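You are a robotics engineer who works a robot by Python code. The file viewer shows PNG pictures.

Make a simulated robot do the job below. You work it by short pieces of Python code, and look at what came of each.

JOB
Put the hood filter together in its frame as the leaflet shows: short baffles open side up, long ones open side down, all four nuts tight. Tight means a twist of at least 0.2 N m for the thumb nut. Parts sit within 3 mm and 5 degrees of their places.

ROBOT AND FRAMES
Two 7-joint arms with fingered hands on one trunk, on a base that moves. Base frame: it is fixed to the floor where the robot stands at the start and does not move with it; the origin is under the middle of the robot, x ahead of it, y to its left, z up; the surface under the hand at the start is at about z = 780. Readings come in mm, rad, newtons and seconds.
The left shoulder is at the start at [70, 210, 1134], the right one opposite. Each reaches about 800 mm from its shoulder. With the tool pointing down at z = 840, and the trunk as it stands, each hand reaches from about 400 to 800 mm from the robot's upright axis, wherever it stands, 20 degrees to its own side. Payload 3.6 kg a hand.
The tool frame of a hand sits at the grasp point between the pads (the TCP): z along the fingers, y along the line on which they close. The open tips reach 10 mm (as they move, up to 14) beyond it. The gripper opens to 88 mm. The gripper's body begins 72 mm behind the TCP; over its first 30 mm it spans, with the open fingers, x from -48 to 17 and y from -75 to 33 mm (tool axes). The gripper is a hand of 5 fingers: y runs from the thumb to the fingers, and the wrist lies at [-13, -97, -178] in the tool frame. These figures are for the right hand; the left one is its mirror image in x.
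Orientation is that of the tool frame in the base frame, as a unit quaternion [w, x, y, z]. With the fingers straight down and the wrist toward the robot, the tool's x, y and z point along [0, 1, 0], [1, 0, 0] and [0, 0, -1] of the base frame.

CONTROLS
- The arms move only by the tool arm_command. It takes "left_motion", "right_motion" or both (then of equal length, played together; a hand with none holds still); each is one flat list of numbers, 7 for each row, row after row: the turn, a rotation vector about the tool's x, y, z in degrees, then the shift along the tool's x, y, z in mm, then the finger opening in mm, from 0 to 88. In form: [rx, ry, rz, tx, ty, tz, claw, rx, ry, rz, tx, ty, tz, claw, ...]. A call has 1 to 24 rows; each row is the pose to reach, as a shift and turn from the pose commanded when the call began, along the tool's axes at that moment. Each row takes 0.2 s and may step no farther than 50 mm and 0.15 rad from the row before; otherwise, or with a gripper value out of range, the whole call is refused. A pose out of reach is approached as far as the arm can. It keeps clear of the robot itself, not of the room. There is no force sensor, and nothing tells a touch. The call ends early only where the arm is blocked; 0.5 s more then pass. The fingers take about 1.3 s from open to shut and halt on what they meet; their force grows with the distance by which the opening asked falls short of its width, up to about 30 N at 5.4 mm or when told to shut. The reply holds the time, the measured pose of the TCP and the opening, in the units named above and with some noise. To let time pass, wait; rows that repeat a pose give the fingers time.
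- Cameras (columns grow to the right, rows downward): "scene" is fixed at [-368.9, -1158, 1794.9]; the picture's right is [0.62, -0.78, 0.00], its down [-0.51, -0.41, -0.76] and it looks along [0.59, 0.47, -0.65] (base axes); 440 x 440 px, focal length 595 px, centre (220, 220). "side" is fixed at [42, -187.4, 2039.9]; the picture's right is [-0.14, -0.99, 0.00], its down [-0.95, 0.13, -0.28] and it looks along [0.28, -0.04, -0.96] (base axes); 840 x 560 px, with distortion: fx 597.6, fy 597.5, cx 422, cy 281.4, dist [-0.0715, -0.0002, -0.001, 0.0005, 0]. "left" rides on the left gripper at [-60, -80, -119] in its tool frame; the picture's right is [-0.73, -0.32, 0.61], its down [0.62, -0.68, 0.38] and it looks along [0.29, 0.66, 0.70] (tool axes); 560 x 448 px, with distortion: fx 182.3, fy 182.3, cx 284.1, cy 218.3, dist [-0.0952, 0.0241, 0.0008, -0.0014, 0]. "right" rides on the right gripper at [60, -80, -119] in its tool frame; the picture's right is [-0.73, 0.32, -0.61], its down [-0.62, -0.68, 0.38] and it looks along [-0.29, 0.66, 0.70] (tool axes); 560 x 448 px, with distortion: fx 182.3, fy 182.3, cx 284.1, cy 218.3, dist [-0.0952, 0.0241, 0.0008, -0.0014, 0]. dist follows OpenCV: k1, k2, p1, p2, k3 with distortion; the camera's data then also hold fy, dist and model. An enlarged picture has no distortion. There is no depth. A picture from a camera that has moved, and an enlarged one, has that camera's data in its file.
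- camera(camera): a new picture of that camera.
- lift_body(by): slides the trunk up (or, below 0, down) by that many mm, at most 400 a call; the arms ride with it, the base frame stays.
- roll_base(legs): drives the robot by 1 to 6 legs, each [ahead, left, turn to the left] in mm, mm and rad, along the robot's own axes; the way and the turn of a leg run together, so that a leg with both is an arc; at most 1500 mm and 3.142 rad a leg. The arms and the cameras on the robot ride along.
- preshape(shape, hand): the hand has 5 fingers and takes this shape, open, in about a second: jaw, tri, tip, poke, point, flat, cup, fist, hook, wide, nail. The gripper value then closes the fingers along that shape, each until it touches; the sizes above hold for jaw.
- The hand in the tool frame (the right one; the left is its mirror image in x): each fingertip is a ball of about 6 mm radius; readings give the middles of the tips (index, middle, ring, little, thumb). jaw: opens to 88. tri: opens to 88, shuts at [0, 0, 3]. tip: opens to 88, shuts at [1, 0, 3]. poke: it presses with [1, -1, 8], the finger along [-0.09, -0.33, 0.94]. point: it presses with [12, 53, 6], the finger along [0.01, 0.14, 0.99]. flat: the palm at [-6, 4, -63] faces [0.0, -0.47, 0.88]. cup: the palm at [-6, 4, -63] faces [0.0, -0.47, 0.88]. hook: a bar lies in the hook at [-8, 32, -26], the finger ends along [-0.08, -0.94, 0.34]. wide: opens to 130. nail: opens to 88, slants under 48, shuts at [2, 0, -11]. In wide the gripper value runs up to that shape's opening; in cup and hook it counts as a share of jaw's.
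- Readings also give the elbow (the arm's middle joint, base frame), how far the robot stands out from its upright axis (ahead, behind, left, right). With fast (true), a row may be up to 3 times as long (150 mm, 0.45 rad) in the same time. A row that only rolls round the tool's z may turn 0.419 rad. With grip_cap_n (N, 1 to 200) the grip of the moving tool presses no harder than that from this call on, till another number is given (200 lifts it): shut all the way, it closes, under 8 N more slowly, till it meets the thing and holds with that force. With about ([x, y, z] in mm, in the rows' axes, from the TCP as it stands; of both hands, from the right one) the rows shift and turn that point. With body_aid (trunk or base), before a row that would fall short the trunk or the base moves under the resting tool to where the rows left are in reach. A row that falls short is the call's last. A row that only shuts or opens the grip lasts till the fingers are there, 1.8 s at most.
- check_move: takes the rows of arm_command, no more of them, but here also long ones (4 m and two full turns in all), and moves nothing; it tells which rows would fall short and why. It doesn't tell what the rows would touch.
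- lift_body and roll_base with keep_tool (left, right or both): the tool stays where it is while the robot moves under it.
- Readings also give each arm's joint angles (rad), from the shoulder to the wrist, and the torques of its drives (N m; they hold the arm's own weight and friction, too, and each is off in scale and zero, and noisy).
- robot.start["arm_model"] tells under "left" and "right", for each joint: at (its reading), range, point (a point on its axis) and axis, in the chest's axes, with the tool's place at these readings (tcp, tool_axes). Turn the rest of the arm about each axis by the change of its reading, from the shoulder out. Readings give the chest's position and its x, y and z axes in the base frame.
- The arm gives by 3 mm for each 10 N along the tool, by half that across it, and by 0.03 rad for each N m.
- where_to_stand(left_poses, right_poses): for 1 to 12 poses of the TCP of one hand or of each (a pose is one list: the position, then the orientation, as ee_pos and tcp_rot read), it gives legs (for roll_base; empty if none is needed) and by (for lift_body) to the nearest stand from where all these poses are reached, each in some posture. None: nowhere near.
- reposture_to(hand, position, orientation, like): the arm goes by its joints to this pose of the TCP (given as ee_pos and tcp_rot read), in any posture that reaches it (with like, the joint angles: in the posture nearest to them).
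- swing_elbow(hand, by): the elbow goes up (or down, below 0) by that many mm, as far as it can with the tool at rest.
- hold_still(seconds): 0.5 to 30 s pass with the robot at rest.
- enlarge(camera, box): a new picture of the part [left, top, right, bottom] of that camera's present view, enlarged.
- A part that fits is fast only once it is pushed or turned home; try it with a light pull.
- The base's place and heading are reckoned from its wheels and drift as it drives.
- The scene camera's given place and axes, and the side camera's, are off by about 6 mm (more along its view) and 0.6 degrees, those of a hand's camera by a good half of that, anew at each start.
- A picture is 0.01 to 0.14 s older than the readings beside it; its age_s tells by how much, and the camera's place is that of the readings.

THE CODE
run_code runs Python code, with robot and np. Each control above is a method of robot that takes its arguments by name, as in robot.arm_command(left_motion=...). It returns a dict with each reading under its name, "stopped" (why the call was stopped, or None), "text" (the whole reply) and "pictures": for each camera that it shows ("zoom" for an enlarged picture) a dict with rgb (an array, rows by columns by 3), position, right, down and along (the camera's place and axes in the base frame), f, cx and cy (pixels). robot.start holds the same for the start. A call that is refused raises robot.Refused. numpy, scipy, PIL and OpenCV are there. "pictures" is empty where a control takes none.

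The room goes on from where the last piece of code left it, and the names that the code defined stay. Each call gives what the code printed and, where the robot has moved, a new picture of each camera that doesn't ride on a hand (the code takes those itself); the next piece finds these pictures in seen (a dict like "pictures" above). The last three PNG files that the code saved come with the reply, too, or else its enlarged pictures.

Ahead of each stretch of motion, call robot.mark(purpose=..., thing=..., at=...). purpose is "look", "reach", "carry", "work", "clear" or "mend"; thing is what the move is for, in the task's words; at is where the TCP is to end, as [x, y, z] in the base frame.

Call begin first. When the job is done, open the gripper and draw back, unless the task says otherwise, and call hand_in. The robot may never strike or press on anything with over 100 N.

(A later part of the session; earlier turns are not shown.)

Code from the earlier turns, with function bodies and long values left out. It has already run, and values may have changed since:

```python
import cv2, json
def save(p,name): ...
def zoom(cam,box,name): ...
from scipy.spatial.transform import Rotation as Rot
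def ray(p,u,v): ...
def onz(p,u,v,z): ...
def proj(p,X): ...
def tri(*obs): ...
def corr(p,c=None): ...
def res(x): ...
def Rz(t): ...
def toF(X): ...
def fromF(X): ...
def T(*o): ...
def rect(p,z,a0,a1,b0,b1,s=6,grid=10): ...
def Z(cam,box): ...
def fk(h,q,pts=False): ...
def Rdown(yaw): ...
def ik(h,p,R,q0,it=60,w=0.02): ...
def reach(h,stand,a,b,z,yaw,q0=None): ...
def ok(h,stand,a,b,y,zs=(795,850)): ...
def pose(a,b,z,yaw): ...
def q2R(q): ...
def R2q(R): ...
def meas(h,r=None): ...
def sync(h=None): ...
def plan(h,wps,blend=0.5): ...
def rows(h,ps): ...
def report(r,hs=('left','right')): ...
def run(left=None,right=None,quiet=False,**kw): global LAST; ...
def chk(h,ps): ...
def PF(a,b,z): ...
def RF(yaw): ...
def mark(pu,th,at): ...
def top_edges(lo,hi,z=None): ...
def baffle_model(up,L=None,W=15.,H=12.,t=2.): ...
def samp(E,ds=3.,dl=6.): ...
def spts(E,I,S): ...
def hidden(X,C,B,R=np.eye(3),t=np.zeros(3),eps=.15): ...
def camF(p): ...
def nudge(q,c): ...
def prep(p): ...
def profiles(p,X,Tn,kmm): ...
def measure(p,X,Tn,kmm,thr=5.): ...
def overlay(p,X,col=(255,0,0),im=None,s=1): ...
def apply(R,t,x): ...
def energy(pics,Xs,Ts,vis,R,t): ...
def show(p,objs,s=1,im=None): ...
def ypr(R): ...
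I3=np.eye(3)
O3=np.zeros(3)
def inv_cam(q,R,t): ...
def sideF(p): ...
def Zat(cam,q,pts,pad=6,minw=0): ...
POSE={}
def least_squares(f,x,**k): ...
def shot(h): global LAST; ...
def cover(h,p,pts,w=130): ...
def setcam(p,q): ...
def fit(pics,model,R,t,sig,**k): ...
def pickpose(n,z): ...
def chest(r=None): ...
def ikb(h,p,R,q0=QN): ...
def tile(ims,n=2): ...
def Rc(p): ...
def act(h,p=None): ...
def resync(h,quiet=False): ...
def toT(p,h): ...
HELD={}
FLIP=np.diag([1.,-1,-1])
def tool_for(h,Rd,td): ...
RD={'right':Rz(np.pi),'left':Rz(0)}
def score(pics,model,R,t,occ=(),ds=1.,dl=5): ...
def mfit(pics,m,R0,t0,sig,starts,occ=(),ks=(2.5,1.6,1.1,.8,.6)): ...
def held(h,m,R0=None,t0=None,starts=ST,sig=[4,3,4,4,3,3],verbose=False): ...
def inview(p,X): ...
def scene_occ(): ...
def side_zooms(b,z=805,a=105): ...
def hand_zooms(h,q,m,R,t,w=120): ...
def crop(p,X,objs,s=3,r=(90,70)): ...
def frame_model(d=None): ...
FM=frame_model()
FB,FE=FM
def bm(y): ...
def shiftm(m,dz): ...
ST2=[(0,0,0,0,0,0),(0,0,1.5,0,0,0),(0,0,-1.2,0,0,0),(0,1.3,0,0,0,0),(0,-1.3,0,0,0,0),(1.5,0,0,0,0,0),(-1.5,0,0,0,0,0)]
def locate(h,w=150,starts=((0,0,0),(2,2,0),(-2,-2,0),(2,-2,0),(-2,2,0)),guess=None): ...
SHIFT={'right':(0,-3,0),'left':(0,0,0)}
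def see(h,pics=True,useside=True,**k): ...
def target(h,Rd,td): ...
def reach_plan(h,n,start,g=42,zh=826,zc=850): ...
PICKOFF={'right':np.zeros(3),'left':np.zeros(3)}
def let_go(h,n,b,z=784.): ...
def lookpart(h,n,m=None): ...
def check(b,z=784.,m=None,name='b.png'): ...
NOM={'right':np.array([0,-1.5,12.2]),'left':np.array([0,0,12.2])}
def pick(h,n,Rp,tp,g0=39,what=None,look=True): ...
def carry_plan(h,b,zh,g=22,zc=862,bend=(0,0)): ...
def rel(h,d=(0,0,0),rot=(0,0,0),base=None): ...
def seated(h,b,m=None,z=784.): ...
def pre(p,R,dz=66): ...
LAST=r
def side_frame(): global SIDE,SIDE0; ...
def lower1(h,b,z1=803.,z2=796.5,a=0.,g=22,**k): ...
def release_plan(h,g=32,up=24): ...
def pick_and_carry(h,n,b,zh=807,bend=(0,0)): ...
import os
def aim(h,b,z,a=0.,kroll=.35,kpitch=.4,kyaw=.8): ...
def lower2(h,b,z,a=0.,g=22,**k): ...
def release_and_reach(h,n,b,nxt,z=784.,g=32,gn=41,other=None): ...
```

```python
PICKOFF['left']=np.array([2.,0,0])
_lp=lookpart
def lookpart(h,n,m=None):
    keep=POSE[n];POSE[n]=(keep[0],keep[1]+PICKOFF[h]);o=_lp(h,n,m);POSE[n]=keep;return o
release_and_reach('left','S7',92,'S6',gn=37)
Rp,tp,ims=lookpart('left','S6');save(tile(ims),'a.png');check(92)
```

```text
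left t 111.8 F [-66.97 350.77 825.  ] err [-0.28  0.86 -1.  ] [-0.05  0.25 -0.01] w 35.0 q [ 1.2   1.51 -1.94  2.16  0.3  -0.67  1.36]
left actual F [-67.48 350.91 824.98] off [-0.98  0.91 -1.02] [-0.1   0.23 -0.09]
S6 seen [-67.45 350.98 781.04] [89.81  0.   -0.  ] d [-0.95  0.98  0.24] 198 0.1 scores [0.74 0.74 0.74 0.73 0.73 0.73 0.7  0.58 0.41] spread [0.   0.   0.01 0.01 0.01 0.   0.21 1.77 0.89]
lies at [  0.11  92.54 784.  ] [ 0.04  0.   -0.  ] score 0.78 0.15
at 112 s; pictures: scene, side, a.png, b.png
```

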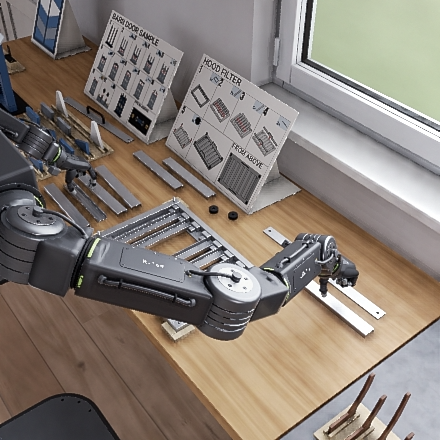

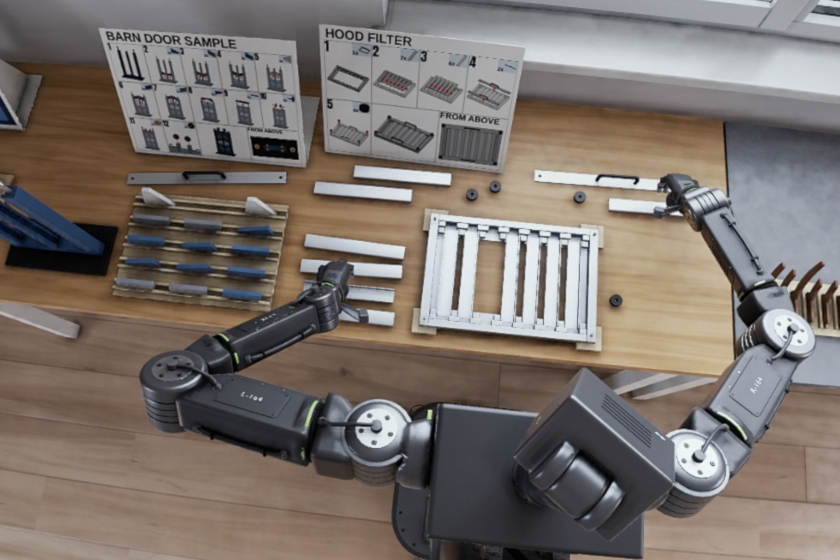

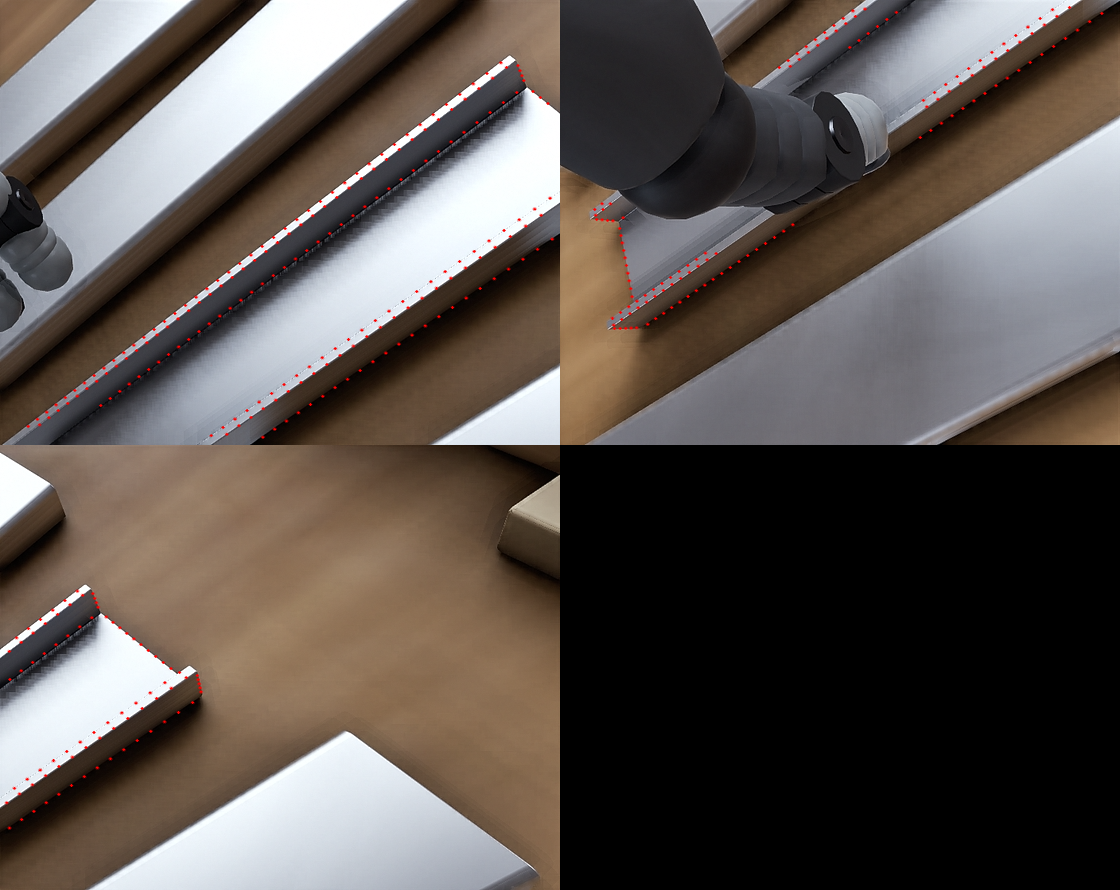

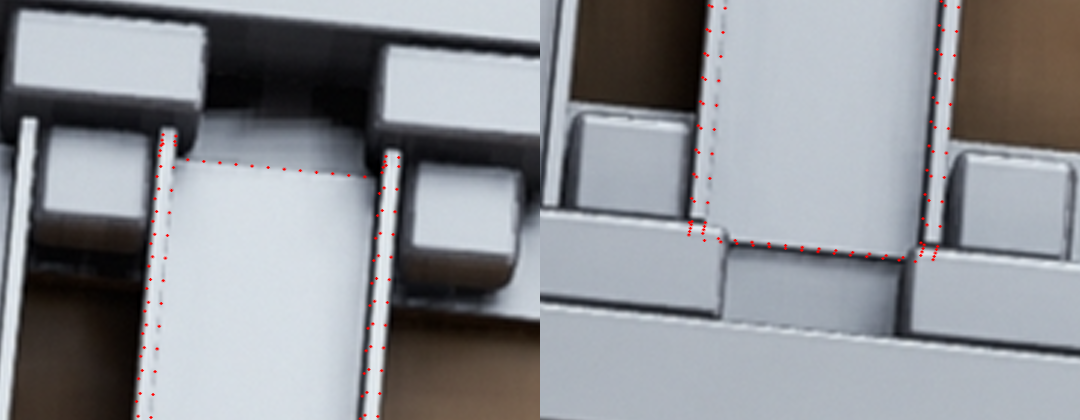

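```python
NOM['left']=np.array([0,.6,12.2])
def pick_and_carry(h,n,b,zh=807,bend=(0,0),g0=39):
    pick(h,n,Rp,tp,g0=g0)
    assert 19<LAST[h+'_gripper_width']<29 and abs(HELD[h][1][2]-NOM[h][2])<2.5
    ps=carry_plan(h,b,zh+max(0,SHIFT[h][2]),bend=bend)
    r=robot.check_move(**{h+'_motion':rows(h,ps)});assert 'every row' in r['text'],r['text']
    mark('carry','short baffle' if n[0]=='S' else 'long baffle',tool_for(h,RD[h],[0,b,788 if n[0]=='S' else 794])[0])
    run(**{h:ps});resync(h);print(LAST[h+'_fingertips']);return see(h)
SHIFT['left']=(1.7,-2.8,1.)
pick_and_carry('left','S6',46,g0=37);os.remove('c.png')
```

```text
left t 114.2 F [-66.97 350.36 793.9 ] err [ 0.89 -0.86  0.66] [-0.05  0.25  0.02] w 22.7 q [ 1.13  1.44 -1.96  2.09  0.17 -0.64  1.49]
[[-6.9, 18.2, 3.5], [8.5, 17.3, 3.1], [21.0, -4.2, -49.6], [30.3, -6.0, -55.6], [0.1, -17.5, 1.5]]
in hand 0.695 [ 0.65  1.44 11.41] rot [ 0.02 -0.   -1.68] 226 0.09
in hand 0.694 [ 0.65  1.44 11.4 ] rot [ 0.02 -0.01 -1.67] 227 0.09
in hand 0.585 [ 0.7   2.33 11.52] rot [ 0.05  0.03 -1.05] 210 0.11
left t 118.1 F [  3.74  42.33 818.7 ] err [ 2.01 -2.9  -0.71] [ 0.02 -0.    0.08] w 22.9 q [ 1.37  0.58 -1.95  1.61  1.9  -0.57 -0.86]
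left actual F [  3.85  44.   820.17] off [ 2.75 -0.67  0.76] [-0.01 -0.03  0.1 ]
[[-8.3, 18.2, 3.6], [7.0, 18.2, 2.4], [20.6, -4.3, -54.9], [30.6, -4.8, -58.9], [-0.5, -18.2, 3.4]]
frame: scores [0.77 0.76 0.76 0.74 0.73] shift [ 2.87 -2.18  1.98] rot [ 0.02  0.27 -0.13] 606 0.14
part [  1.59  45.47 806.74] rot [-0.52 -0.11 -1.26] | hand [ 0.78  0.69 11.44] [-0.48 -0.19 -0.19] | scores [0.42 0.41 0.41 0.4  0.4  0.39 0.34] spread [0.   0.25 0.58 0.3  0.35 1.82 1.86] 414 0.18
at 118 s; pictures: scene, side, a.png
```

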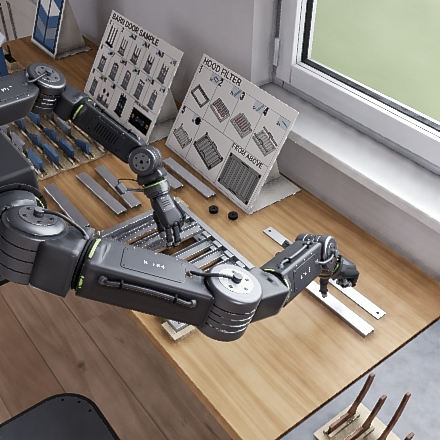

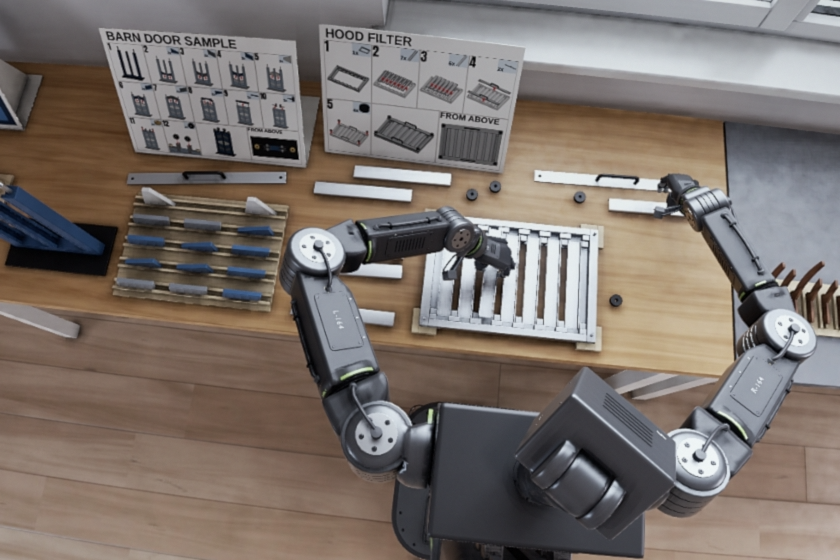

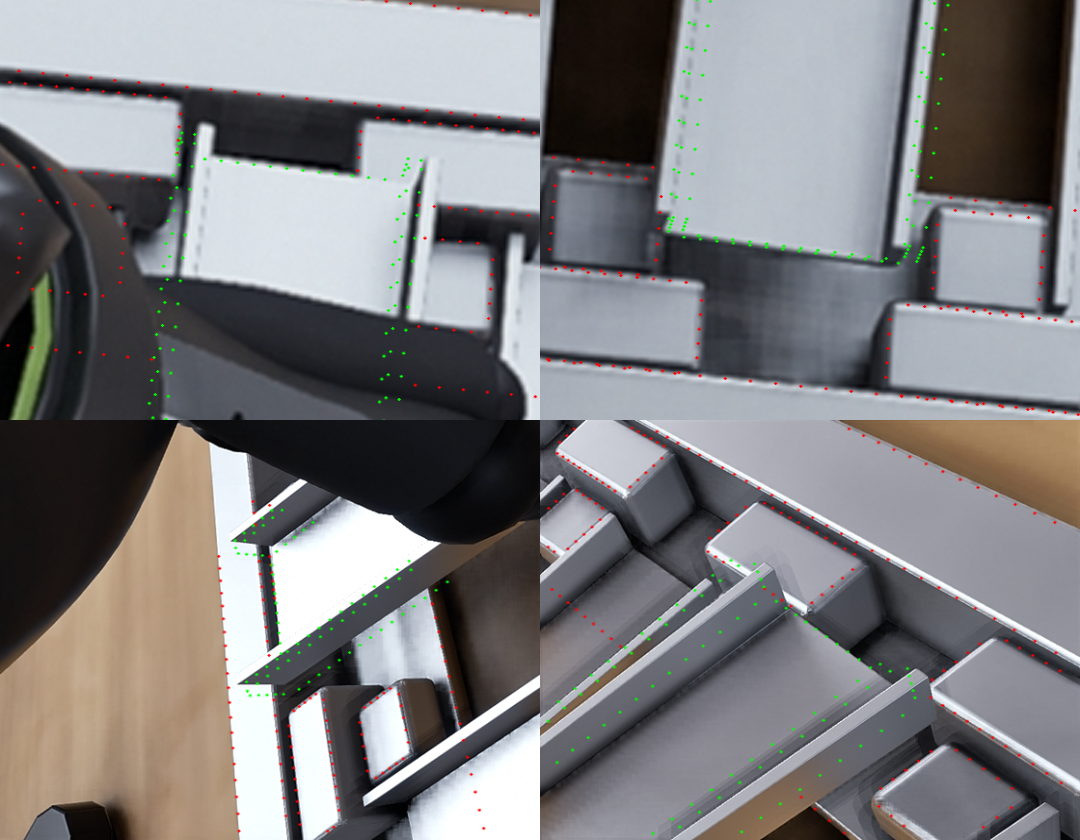

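```python
_see=see
def see(h,pics=True,useside=True,wide=False,**k):
    S_=locate(h,**k);Rh,th,m=HELD[h];R0,t0=S_['R']@Rh,S_['P']+S_['R']@th
    hz=hand_zooms(h,S_['q'],m,R0,t0);sz=side_zooms(t0[1],t0[2]) if useside else []
    oc=scene_occ()+[(FB[[0,2]],I3,O3)] if t0[2]<795 else scene_occ()
    o=mfit(hz+sz,m,R0,t0,[3,3,3,2,2,2],ST2+[(0,0,0,0,0,1),(0,0,0,0,0,-1)],occ=oc)
    if wide or o[0][0]<.55:
        o+=mfit(hz+sz,m,R0,t0,[3,3,3,2,2,2],[(0,0,0,0,p_,y_) for y_ in (-3,-2,-1.4,1.4,2,3) for p_ in (-1,0,1)],occ=oc);o.sort(key=lambda k:-k[0]);o=o[:8]
    sc,R,t,inf=o[0];S_['Rb'],S_['tb']=R,t;HELD[h]=(S_['R'].T@R,S_['R'].T@(t-S_['P']),m)
    print('part',t,'rot',np.degrees(Rot.from_matrix(R@RD[h].T).as_rotvec()),'| hand',HELD[h][1],np.degrees(Rot.from_matrix(HELD[h][0]@FLIP.T).as_rotvec()),'| scores',np.array([k[0] for k in o]),'spread',np.array([np.linalg.norm(k[2]-t) for k in o]),inf['n'],inf['med'])
    if pics:
        ob=[(FM,I3,O3),(m,R,t)];L=m[0][:,1,0].max();ims=[]
        for s_,z in zip((1,-1),sz): ims.append(crop(z,t+[s_*(L-5),0,0],ob))
        for s_ in (1,-1):
            X=t+[s_*(L-3),0,4];z=setcam(Zat(h,S_['q'],[X]),S_['q']);ims.append(cv2.resize(show(z,ob),(540,420)))
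        save(tile(ims),'a.png')
    return R,t
see('left',wide=True)
```

```text
frame: scores [0.77 0.76 0.76 0.74 0.73] shift [ 2.89 -2.17  1.97] rot [ 0.02  0.28 -0.13] 608 0.14
part [  1.97  45.23 805.37] rot [-0.59 -0.79 -2.53] | hand [ 1.18  0.9  12.82] [-0.54  0.49  1.09] | scores [0.61 0.61 0.56 0.56 0.56 0.56 0.56 0.56] spread [0.   0.1  1.04 1.02 1.02 0.95 0.93 0.94] 529 0.12
at 118 s; pictures: a.png
```

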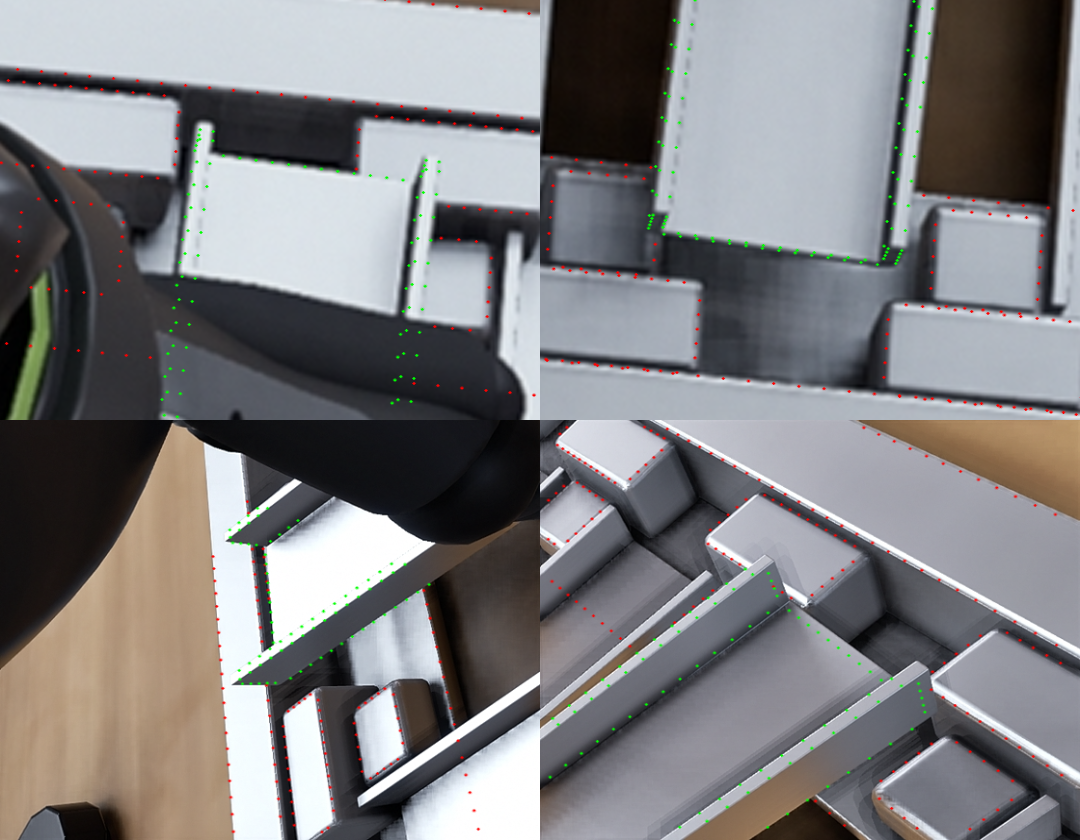

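```python
h='left';p1,R=aim(h,46.,804.,.2,kyaw=.87,kpitch=.6);p,R=aim(h,46.,797.3,.2,kyaw=.87,kpitch=.6)
run(left=[(p1,R,22),(p1*.92+p*.08,R,22),(p1*.5+p*.5,R,22),(p,R,22)]);see(h)
```

```text
left t 119.5 F [  1.37  43.19 811.4 ] err [-1.09 -1.24 -0.72] [ 0.34 -0.   -0.27] w 23.4 q [ 1.36  0.58 -1.97  1.61  1.87 -0.55 -0.81]
frame: scores [0.76 0.76 0.75 0.72 0.72] shift [ 1.67 -2.7   2.02] rot [ 0.01  0.27 -0.18] 585 0.15
part [  0.71  45.89 797.97] rot [-1.41 -0.02 -0.12] | hand [ 1.17  1.36 12.8 ] [-1.71  0.18  0.7 ] | scores [0.59 0.58 0.58 0.58 0.58 0.58 0.54 0.51 0.51] spread [0.   1.57 0.59 0.58 0.59 0.63 0.44 1.25 1.06] 477 0.17
at 120 s; pictures: scene, side, a.png
```

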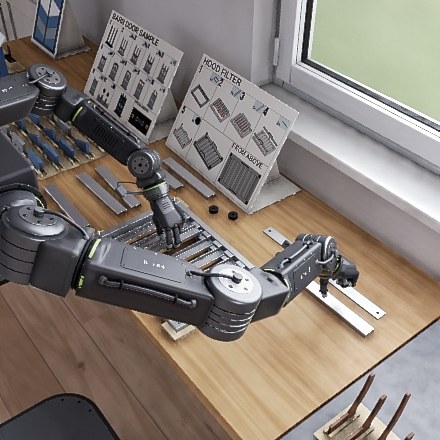

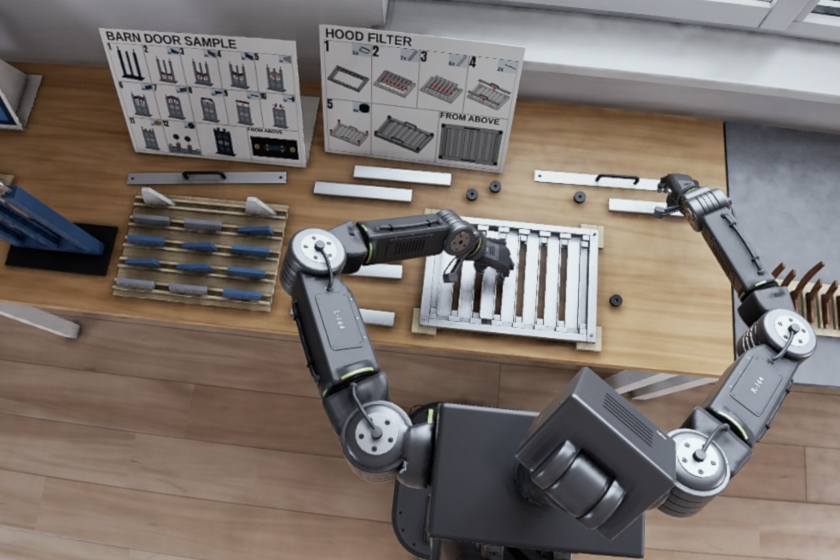

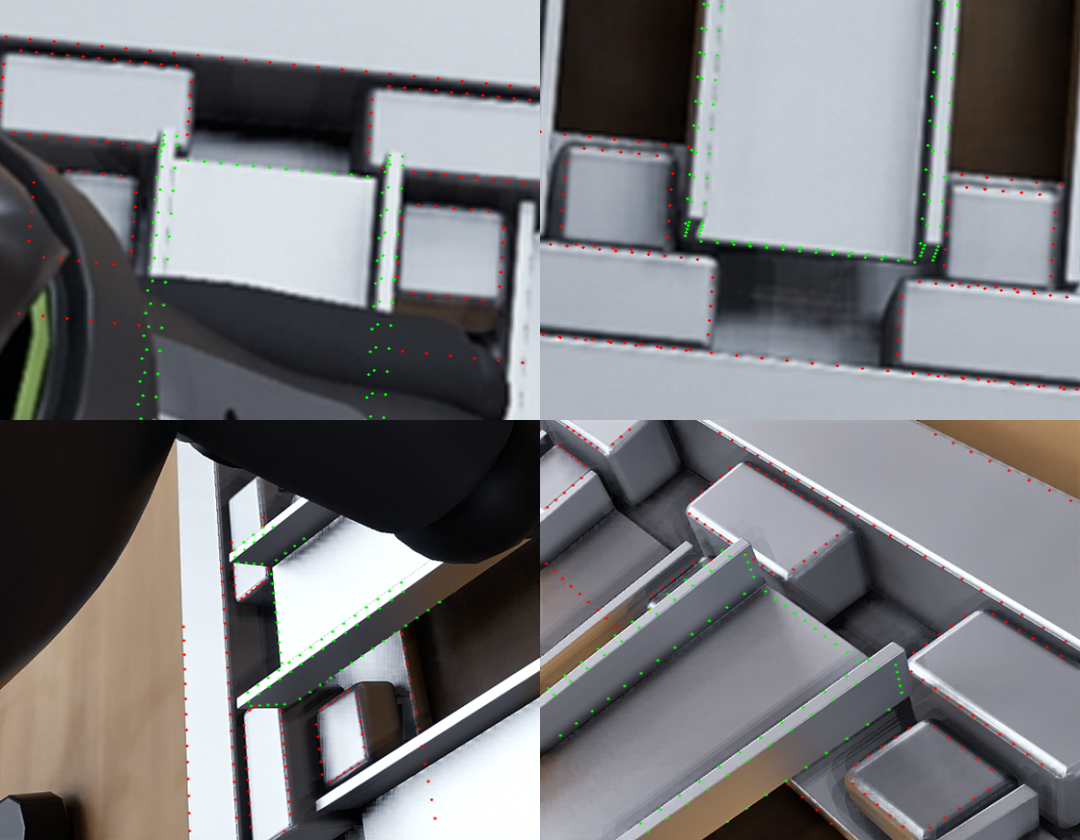

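```python
lower2('left',46.1,789.4,a=.2,kyaw=.3,kpitch=.4)
```

```text
left t 121.0 F [  1.86  44.13 801.  ] err [ 0.12 -0.66 -2.55] [ 0.34 -0.01 -0.31] w 23.5 q [ 1.34  0.57 -1.96  1.59  1.87 -0.54 -0.82]
[15.03, -0.02, 6.79, 0.96, 0.35, 0.39, -0.07]
frame: scores [0.77 0.77 0.75 0.74 0.73] shift [ 2.42 -2.73  1.99] rot [ 0.1   0.31 -0.15] 610 0.14
part [ -0.88  45.71 788.75] rot [-1.22  1.67 -0.26] | hand [ 0.53  1.38 12.78] [-1.53 -1.5   0.85] | scores [0.58 0.58 0.58 0.57 0.57 0.56 0.53 0.51 0.51] spread [0.   0.01 0.03 1.49 1.27 0.36 1.04 0.69 1.07] 488 0.18
at 121 s; pictures: scene, side, a.png
```

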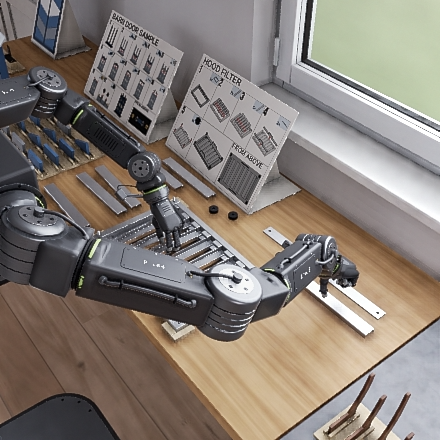

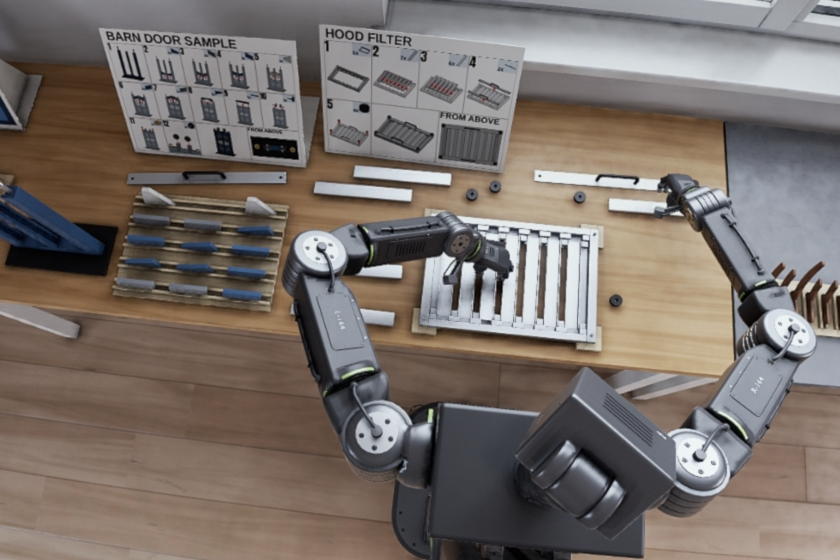

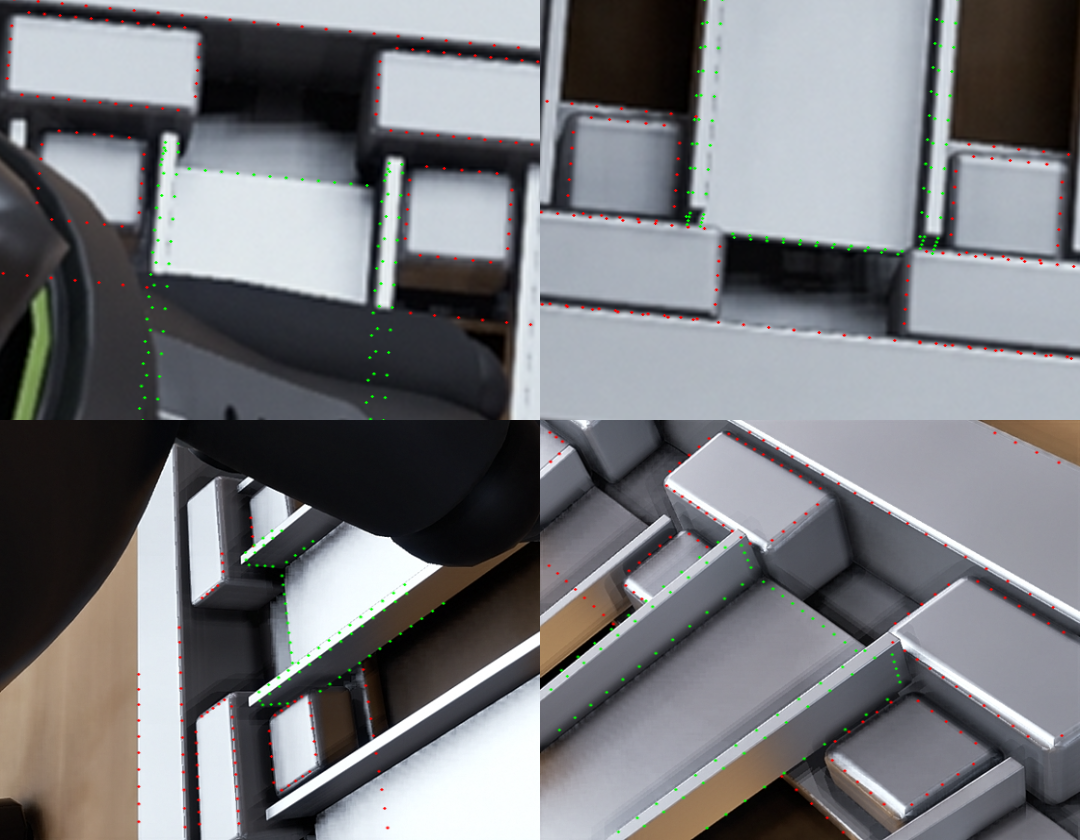

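```python
p,R=rel('left',(.6,.2,0),(0,-.6,0));run(left=[(p,R,22)],quiet=True)
release_and_reach('left','S6',46,'L3',gn=39)
Rp,tp,ims=lookpart('left','L3');save(tile(ims),'a.png');check(46)
for b in (138,92,46,0,-46,-92,-138): check(b,name='tmp.png')
os.remove('tmp.png');save(Z('side',[410,200,615,355]),'c.png')
```

```text
left t 127.7 F [ 35.14 350.93 825.3 ] err [-1.84  1.03 -0.7 ] [ 0.23 -0.11 -0.1 ] w 38.0 q [ 1.28  1.26 -1.89  1.84  0.6  -0.6   1.13]
left actual F [ 35.94 350.7  825.35] off [-1.23  0.33 -0.65] [ 0.27 -0.06  0.01]
L3 seen [ 37.17 350.72 781.8 ] [87.66 -0.    0.  ] d [0.   0.36 1.  ] 127 0.05 scores [0.63 0.63 0.63 0.63 0.63 0.63 0.63 0.62 0.62] spread [0.   0.02 0.02 0.03 0.03 0.02 0.03 0.03 0.03]
lies at [  0.08  46.05 784.  ] [-0.06  0.   -0.  ] score 0.75 0.23
lies at [ -0.27 138.35 784.  ] [-0.06  0.    0.  ] score 0.84 0.22
lies at [  0.1   92.54 784.  ] [ 0.05  0.   -0.  ] score 0.78 0.15
lies at [  0.08  46.02 784.  ] [-0.04  0.   -0.  ] score 0.74 0.24
lies at [  0.92   0.3  784.  ] [-0.03 -0.    0.  ] score 0.68 0.15
lies at [  0.29 -46.16 784.  ] [-0.11  0.    0.  ] score 0.69 0.12
lies at [  0.3  -92.21 784.  ] [0.02 0.   0.  ] score 0.73 0.15
lies at [   0.18 -137.77  784.  ] [0.05 0.   0.  ] score 0.68 0.12
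at 128 s; pictures: scene, side, a.png, b.png, c.png
```

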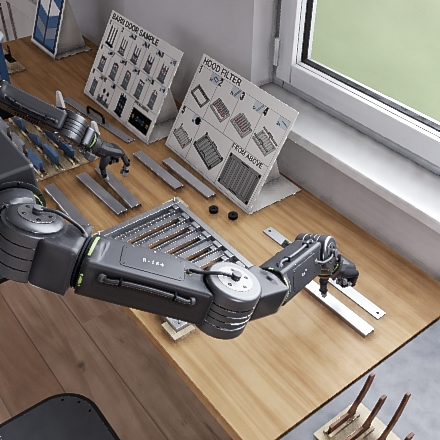

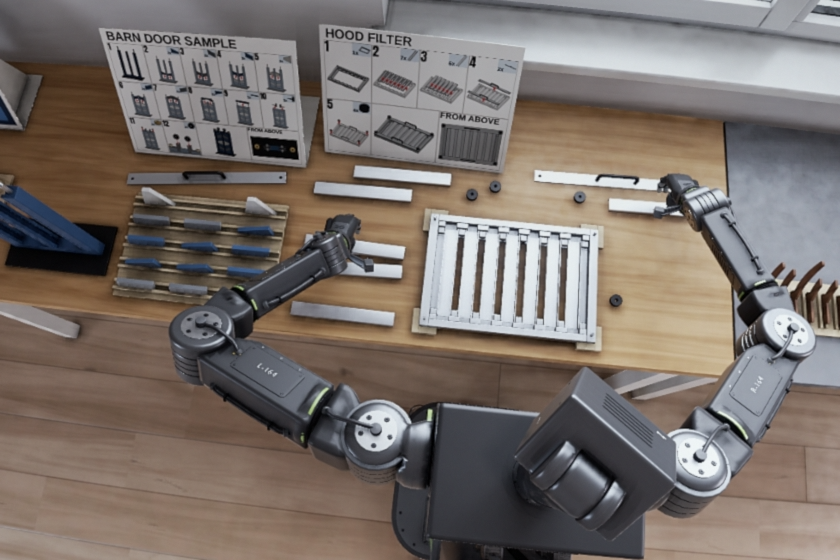

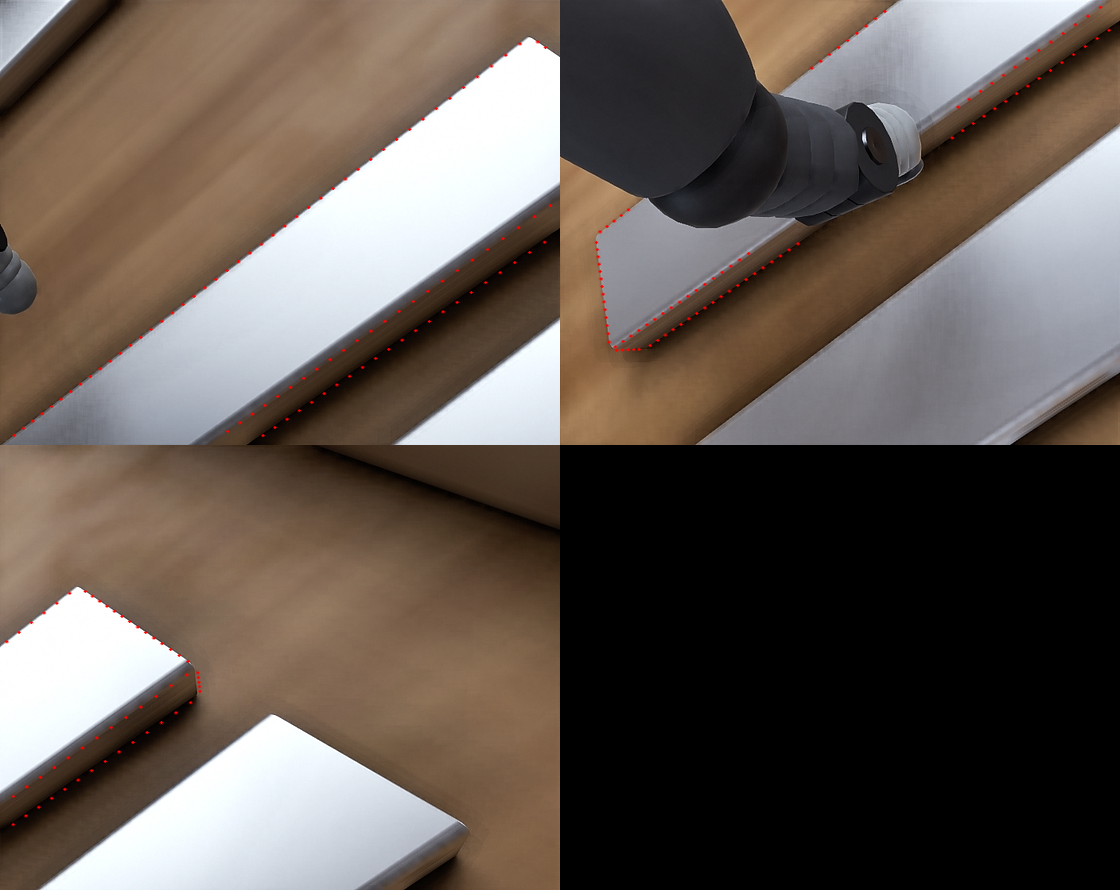

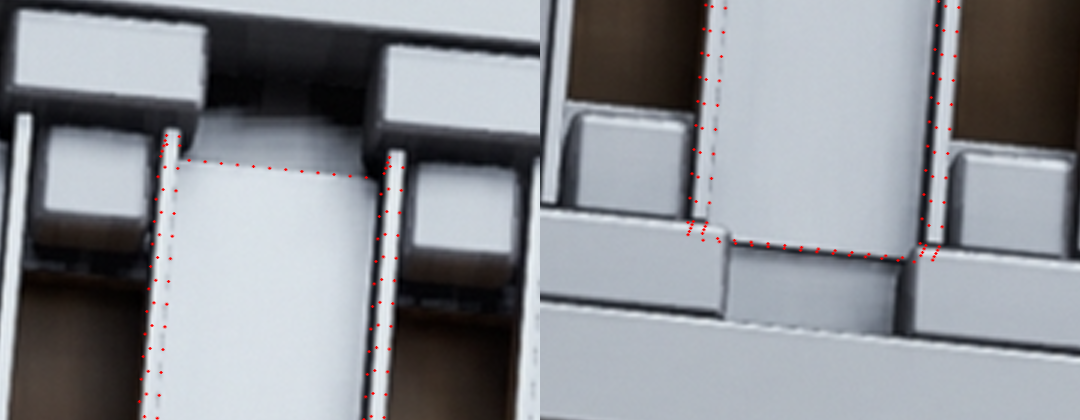

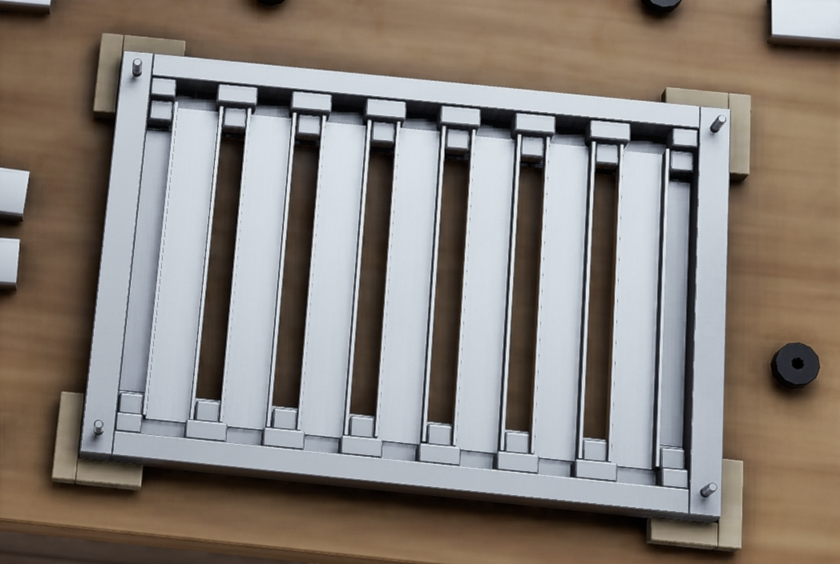

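```python
def vis_of(p,model,Xs,Ts,R,t,occ=(),X=None):
    X=Xs@R.T+t;v=inview(p,X)
    if len(model)>2: v&=model[2](p,Xs,Ts,(p['position']-t)@R)
    i=np.where(v)[0];hd=hidden(X[i],p['position'],model[0],R,t)
    for o in occ: hd|=hidden(X[i],p['position'],*o)
    v[i[hd]]=False;return v
def fit(pics,model,R,t,sig,occ=(),ks=(1.6,1.2,.9,.7),ds=3,dl=5):
    B,E=model[:2];Xs,Ts=spts(E,*samp(E,ds,dl));sig=np.array(sig,float);x=np.zeros(6);R=np.array(R,float);t=np.array(t,float)
    c=(B[:,0].min(0)+B[:,1].max(0))/2;tc0=t+R@c
    def ps(x): R2,t2=apply(R,tc0,x);return R2,t2-R2@c
    for k in ks:
        Rc_,tc=ps(x);M=[]
        for p in pics:
            v=vis_of(p,model,Xs,Ts,Rc_,tc,occ)
            if v.sum()==0: continue
            o,tg,nm,sc,w=measure(p,Xs[v]@Rc_.T+tc,Ts[v]@Rc_.T,k);M.append((p,Xs[v][o],tg[o],nm[o],sc[o],w[o]))
        def rs(x):
            Rc_,tc=ps(x)
            return np.concatenate([((proj(p,X@Rc_.T+tc)-tg)*nm).sum(1)/sc*w/.25 for p,X,tg,nm,sc,w in M if len(X)]+[np.repeat(x/sig,9)])
        s=least_squares(rs,x,loss='cauchy' if k<1 else 'soft_l1');x=s.x
    J=s.jac;sd=np.sqrt(np.diag(np.linalg.pinv(J.T@J)))
    return *ps(x),dict(n=len(s.fun)-54,med=round(float(np.median(np.abs(s.fun[:-54]))*.25),2),sd=sd.round(2),x=x.round(2))
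def score(pics,model,R,t,occ=(),ds=1.,dl=5):
    B,E=model[:2];Xs,Ts=spts(E,*samp(E,ds,dl));X=Xs@R.T+t;tot=0;n=0
    for p in pics:
        i=np.where(vis_of(p,model,Xs,Ts,R,t,occ))[0]
        if not len(i): continue
        uv,nm,sc,ins,off,G,br=profiles(p,X[i],Ts[i]@R.T,1.0)
        g=G[:,16:25].max(1);tot+=((g/(g+8))*(g/(G.max(1)+1e-6))*ins).sum();n+=ins.sum()
    return tot/max(n,1)
def show(p,objs,s=1,im=None):
    cols=[(255,0,0),(0,255,0),(0,120,255),(255,0,255)]
    for i,(m,R,t) in enumerate(objs):
        Xs,Ts=spts(m[1],*samp(m[1],2,3));v=vis_of(p,m,Xs,Ts,R,t,[(k[0][0],k[1],k[2]) for j,k in enumerate(objs) if j!=i])
        im=overlay(p,Xs[v]@R.T+t,cols[min(i,3)],im,s)
    return im
def long_model(L=112.):
    B=np.array([((-L,-14.5,10),(L,14.5,11.5)),((-L,-13.4,10),(L,13.4,11.95)),((-L,-14.9,.1),(L,-13,10.4)),((-L,13,.1),(L,14.9,10.4))],float);E=[]
    for s in (1,-1):
        E+=[((-L,s*14.5,11.5),(L,s*14.5,11.5)),((-L,s*14.9,.1),(L,s*14.9,.1)),((s*L,-14,11.95),(s*L,14,11.95)),((s*L,14.9,0),(s*L,14.9,11)),((s*L,-14.9,0),(s*L,-14.9,11))]
    def rule(p,X,T,C):
        lng=np.abs(T[:,0])>.9;top=X[:,2]>6;near=np.sign(X[:,1])==np.sign(C[1]);vert=np.abs(T[:,2])>.9
        if p['cam']=='side': return ~(lng&~top)&~vert
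        return ~(lng&(top==near))&~(vert&~near)
    return B,np.array(E,float),rule
LM=long_model()
Rp,tp,ims=lookpart('left','L3');save(tile(ims),'a.png')
```

```text
L3 seen [ 37.64 350.71 781.25] [87.73 -0.    0.  ] d [0.47 0.35 0.45] 91 0.04 scores [0.72 0.72 0.72 0.72 0.71 0.71 0.71 0.71 0.71] spread [0.   0.   0.   0.   0.   0.   0.01 0.01 0.01]
at 128 s; pictures: a.png
```

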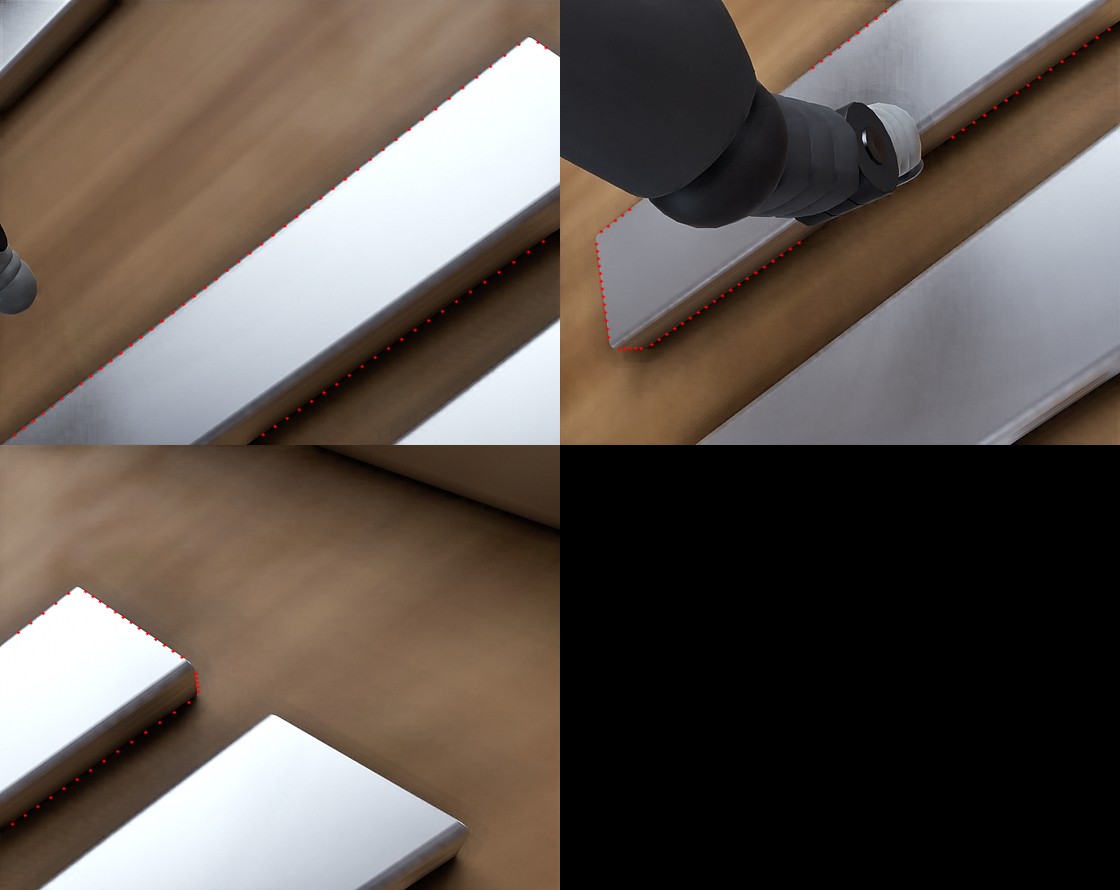

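```python
NOMROT={'left':(0,.3,.5),'right':(0,.8,-.1)}
def pick_and_carry(h,n,b,zh=807,bend=(0,0),g0=39):
    pick(h,n,Rp,tp,g0=g0)
    assert 19<LAST[h+'_gripper_width']<29 and abs(HELD[h][1][2]-NOM[h][2])<2.5
    HELD[h]=(Rot.from_rotvec(np.radians(NOMROT[h])).as_matrix()@FLIP,HELD[h][1]+[0,-.5,.4],HELD[h][2])
    ps=carry_plan(h,b,zh+max(0,SHIFT[h][2]),bend=bend)
    r=robot.check_move(**{h+'_motion':rows(h,ps)});assert 'every row' in r['text'],r['text']
    mark('carry','short baffle' if n[0]=='S' else 'long baffle',tool_for(h,RD[h],[0,b,788 if n[0]=='S' else 793])[0])
    run(**{h:ps});resync(h);print(LAST[h+'_fingertips']);return see(h)
NOM['left']=np.array([0,.6,11.9]);SHIFT['left']=(1.7,-2.7,1.5)
pick_and_carry('left','L3',115,zh=808.5,g0=38)
```

```text
left t 130.3 F [ 36.75 348.96 792.7 ] err [-0.71 -1.66 -0.45] [-0.12  0.34  0.06] w 22.1 q [ 1.19  1.2  -1.87  1.75  0.53 -0.54  1.2 ]
[[-7.2, 17.9, 3.5], [7.4, 18.4, 3.3], [20.3, -6.4, -50.7], [29.9, -6.6, -56.3], [-0.7, -17.7, 2.3]]
in hand 0.651 [ 1.07  0.98 11.34] rot [ 0.01  0.1  -0.17] 75 0.04
in hand 0.644 [ 1.09  0.96 11.33] rot [ 0.01  0.09 -0.15] 75 0.03
in hand 0.639 [ 1.11  0.94 11.3 ] rot [ 0.01  0.08 -0.14] 75 0.03
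left t 135.1 F [  2.14 111.75 822.8 ] err [ 1.17 -1.34  1.05] [-0.37  0.09  0.09] w 24.4 q [ 1.38  0.77 -1.95  1.68  1.98 -0.61 -1.01]
left actual F [  0.3  112.34 824.24] off [-0.39 -0.43  2.5 ] [-0.4  -0.09  0.12]
[[-7.2, 17.9, 3.5], [7.4, 18.4, 3.3], [21.3, -3.4, -55.3], [31.4, -4.2, -58.6], [-0.5, -19.8, 2.9]]
frame: scores [0.79 0.79 0.79 0.79 0.79] shift [ 1.44 -3.22  1.79] rot [ 0.05  0.16 -0.08] 621 0.17
part [  0.12 115.4  810.68] rot [-0.01 -0.51 -0.04] | hand [ 1.51  0.11 11.67] [0.44 0.55 0.74] | scores [0.63 0.63 0.63 0.62 0.62 0.62 0.62 0.61 0.5 ] spread [0.   0.   0.01 0.   0.01 0.   0.02 0.12 0.59] 226 0.09
at 135 s; pictures: scene, side, c.png, a.png
```

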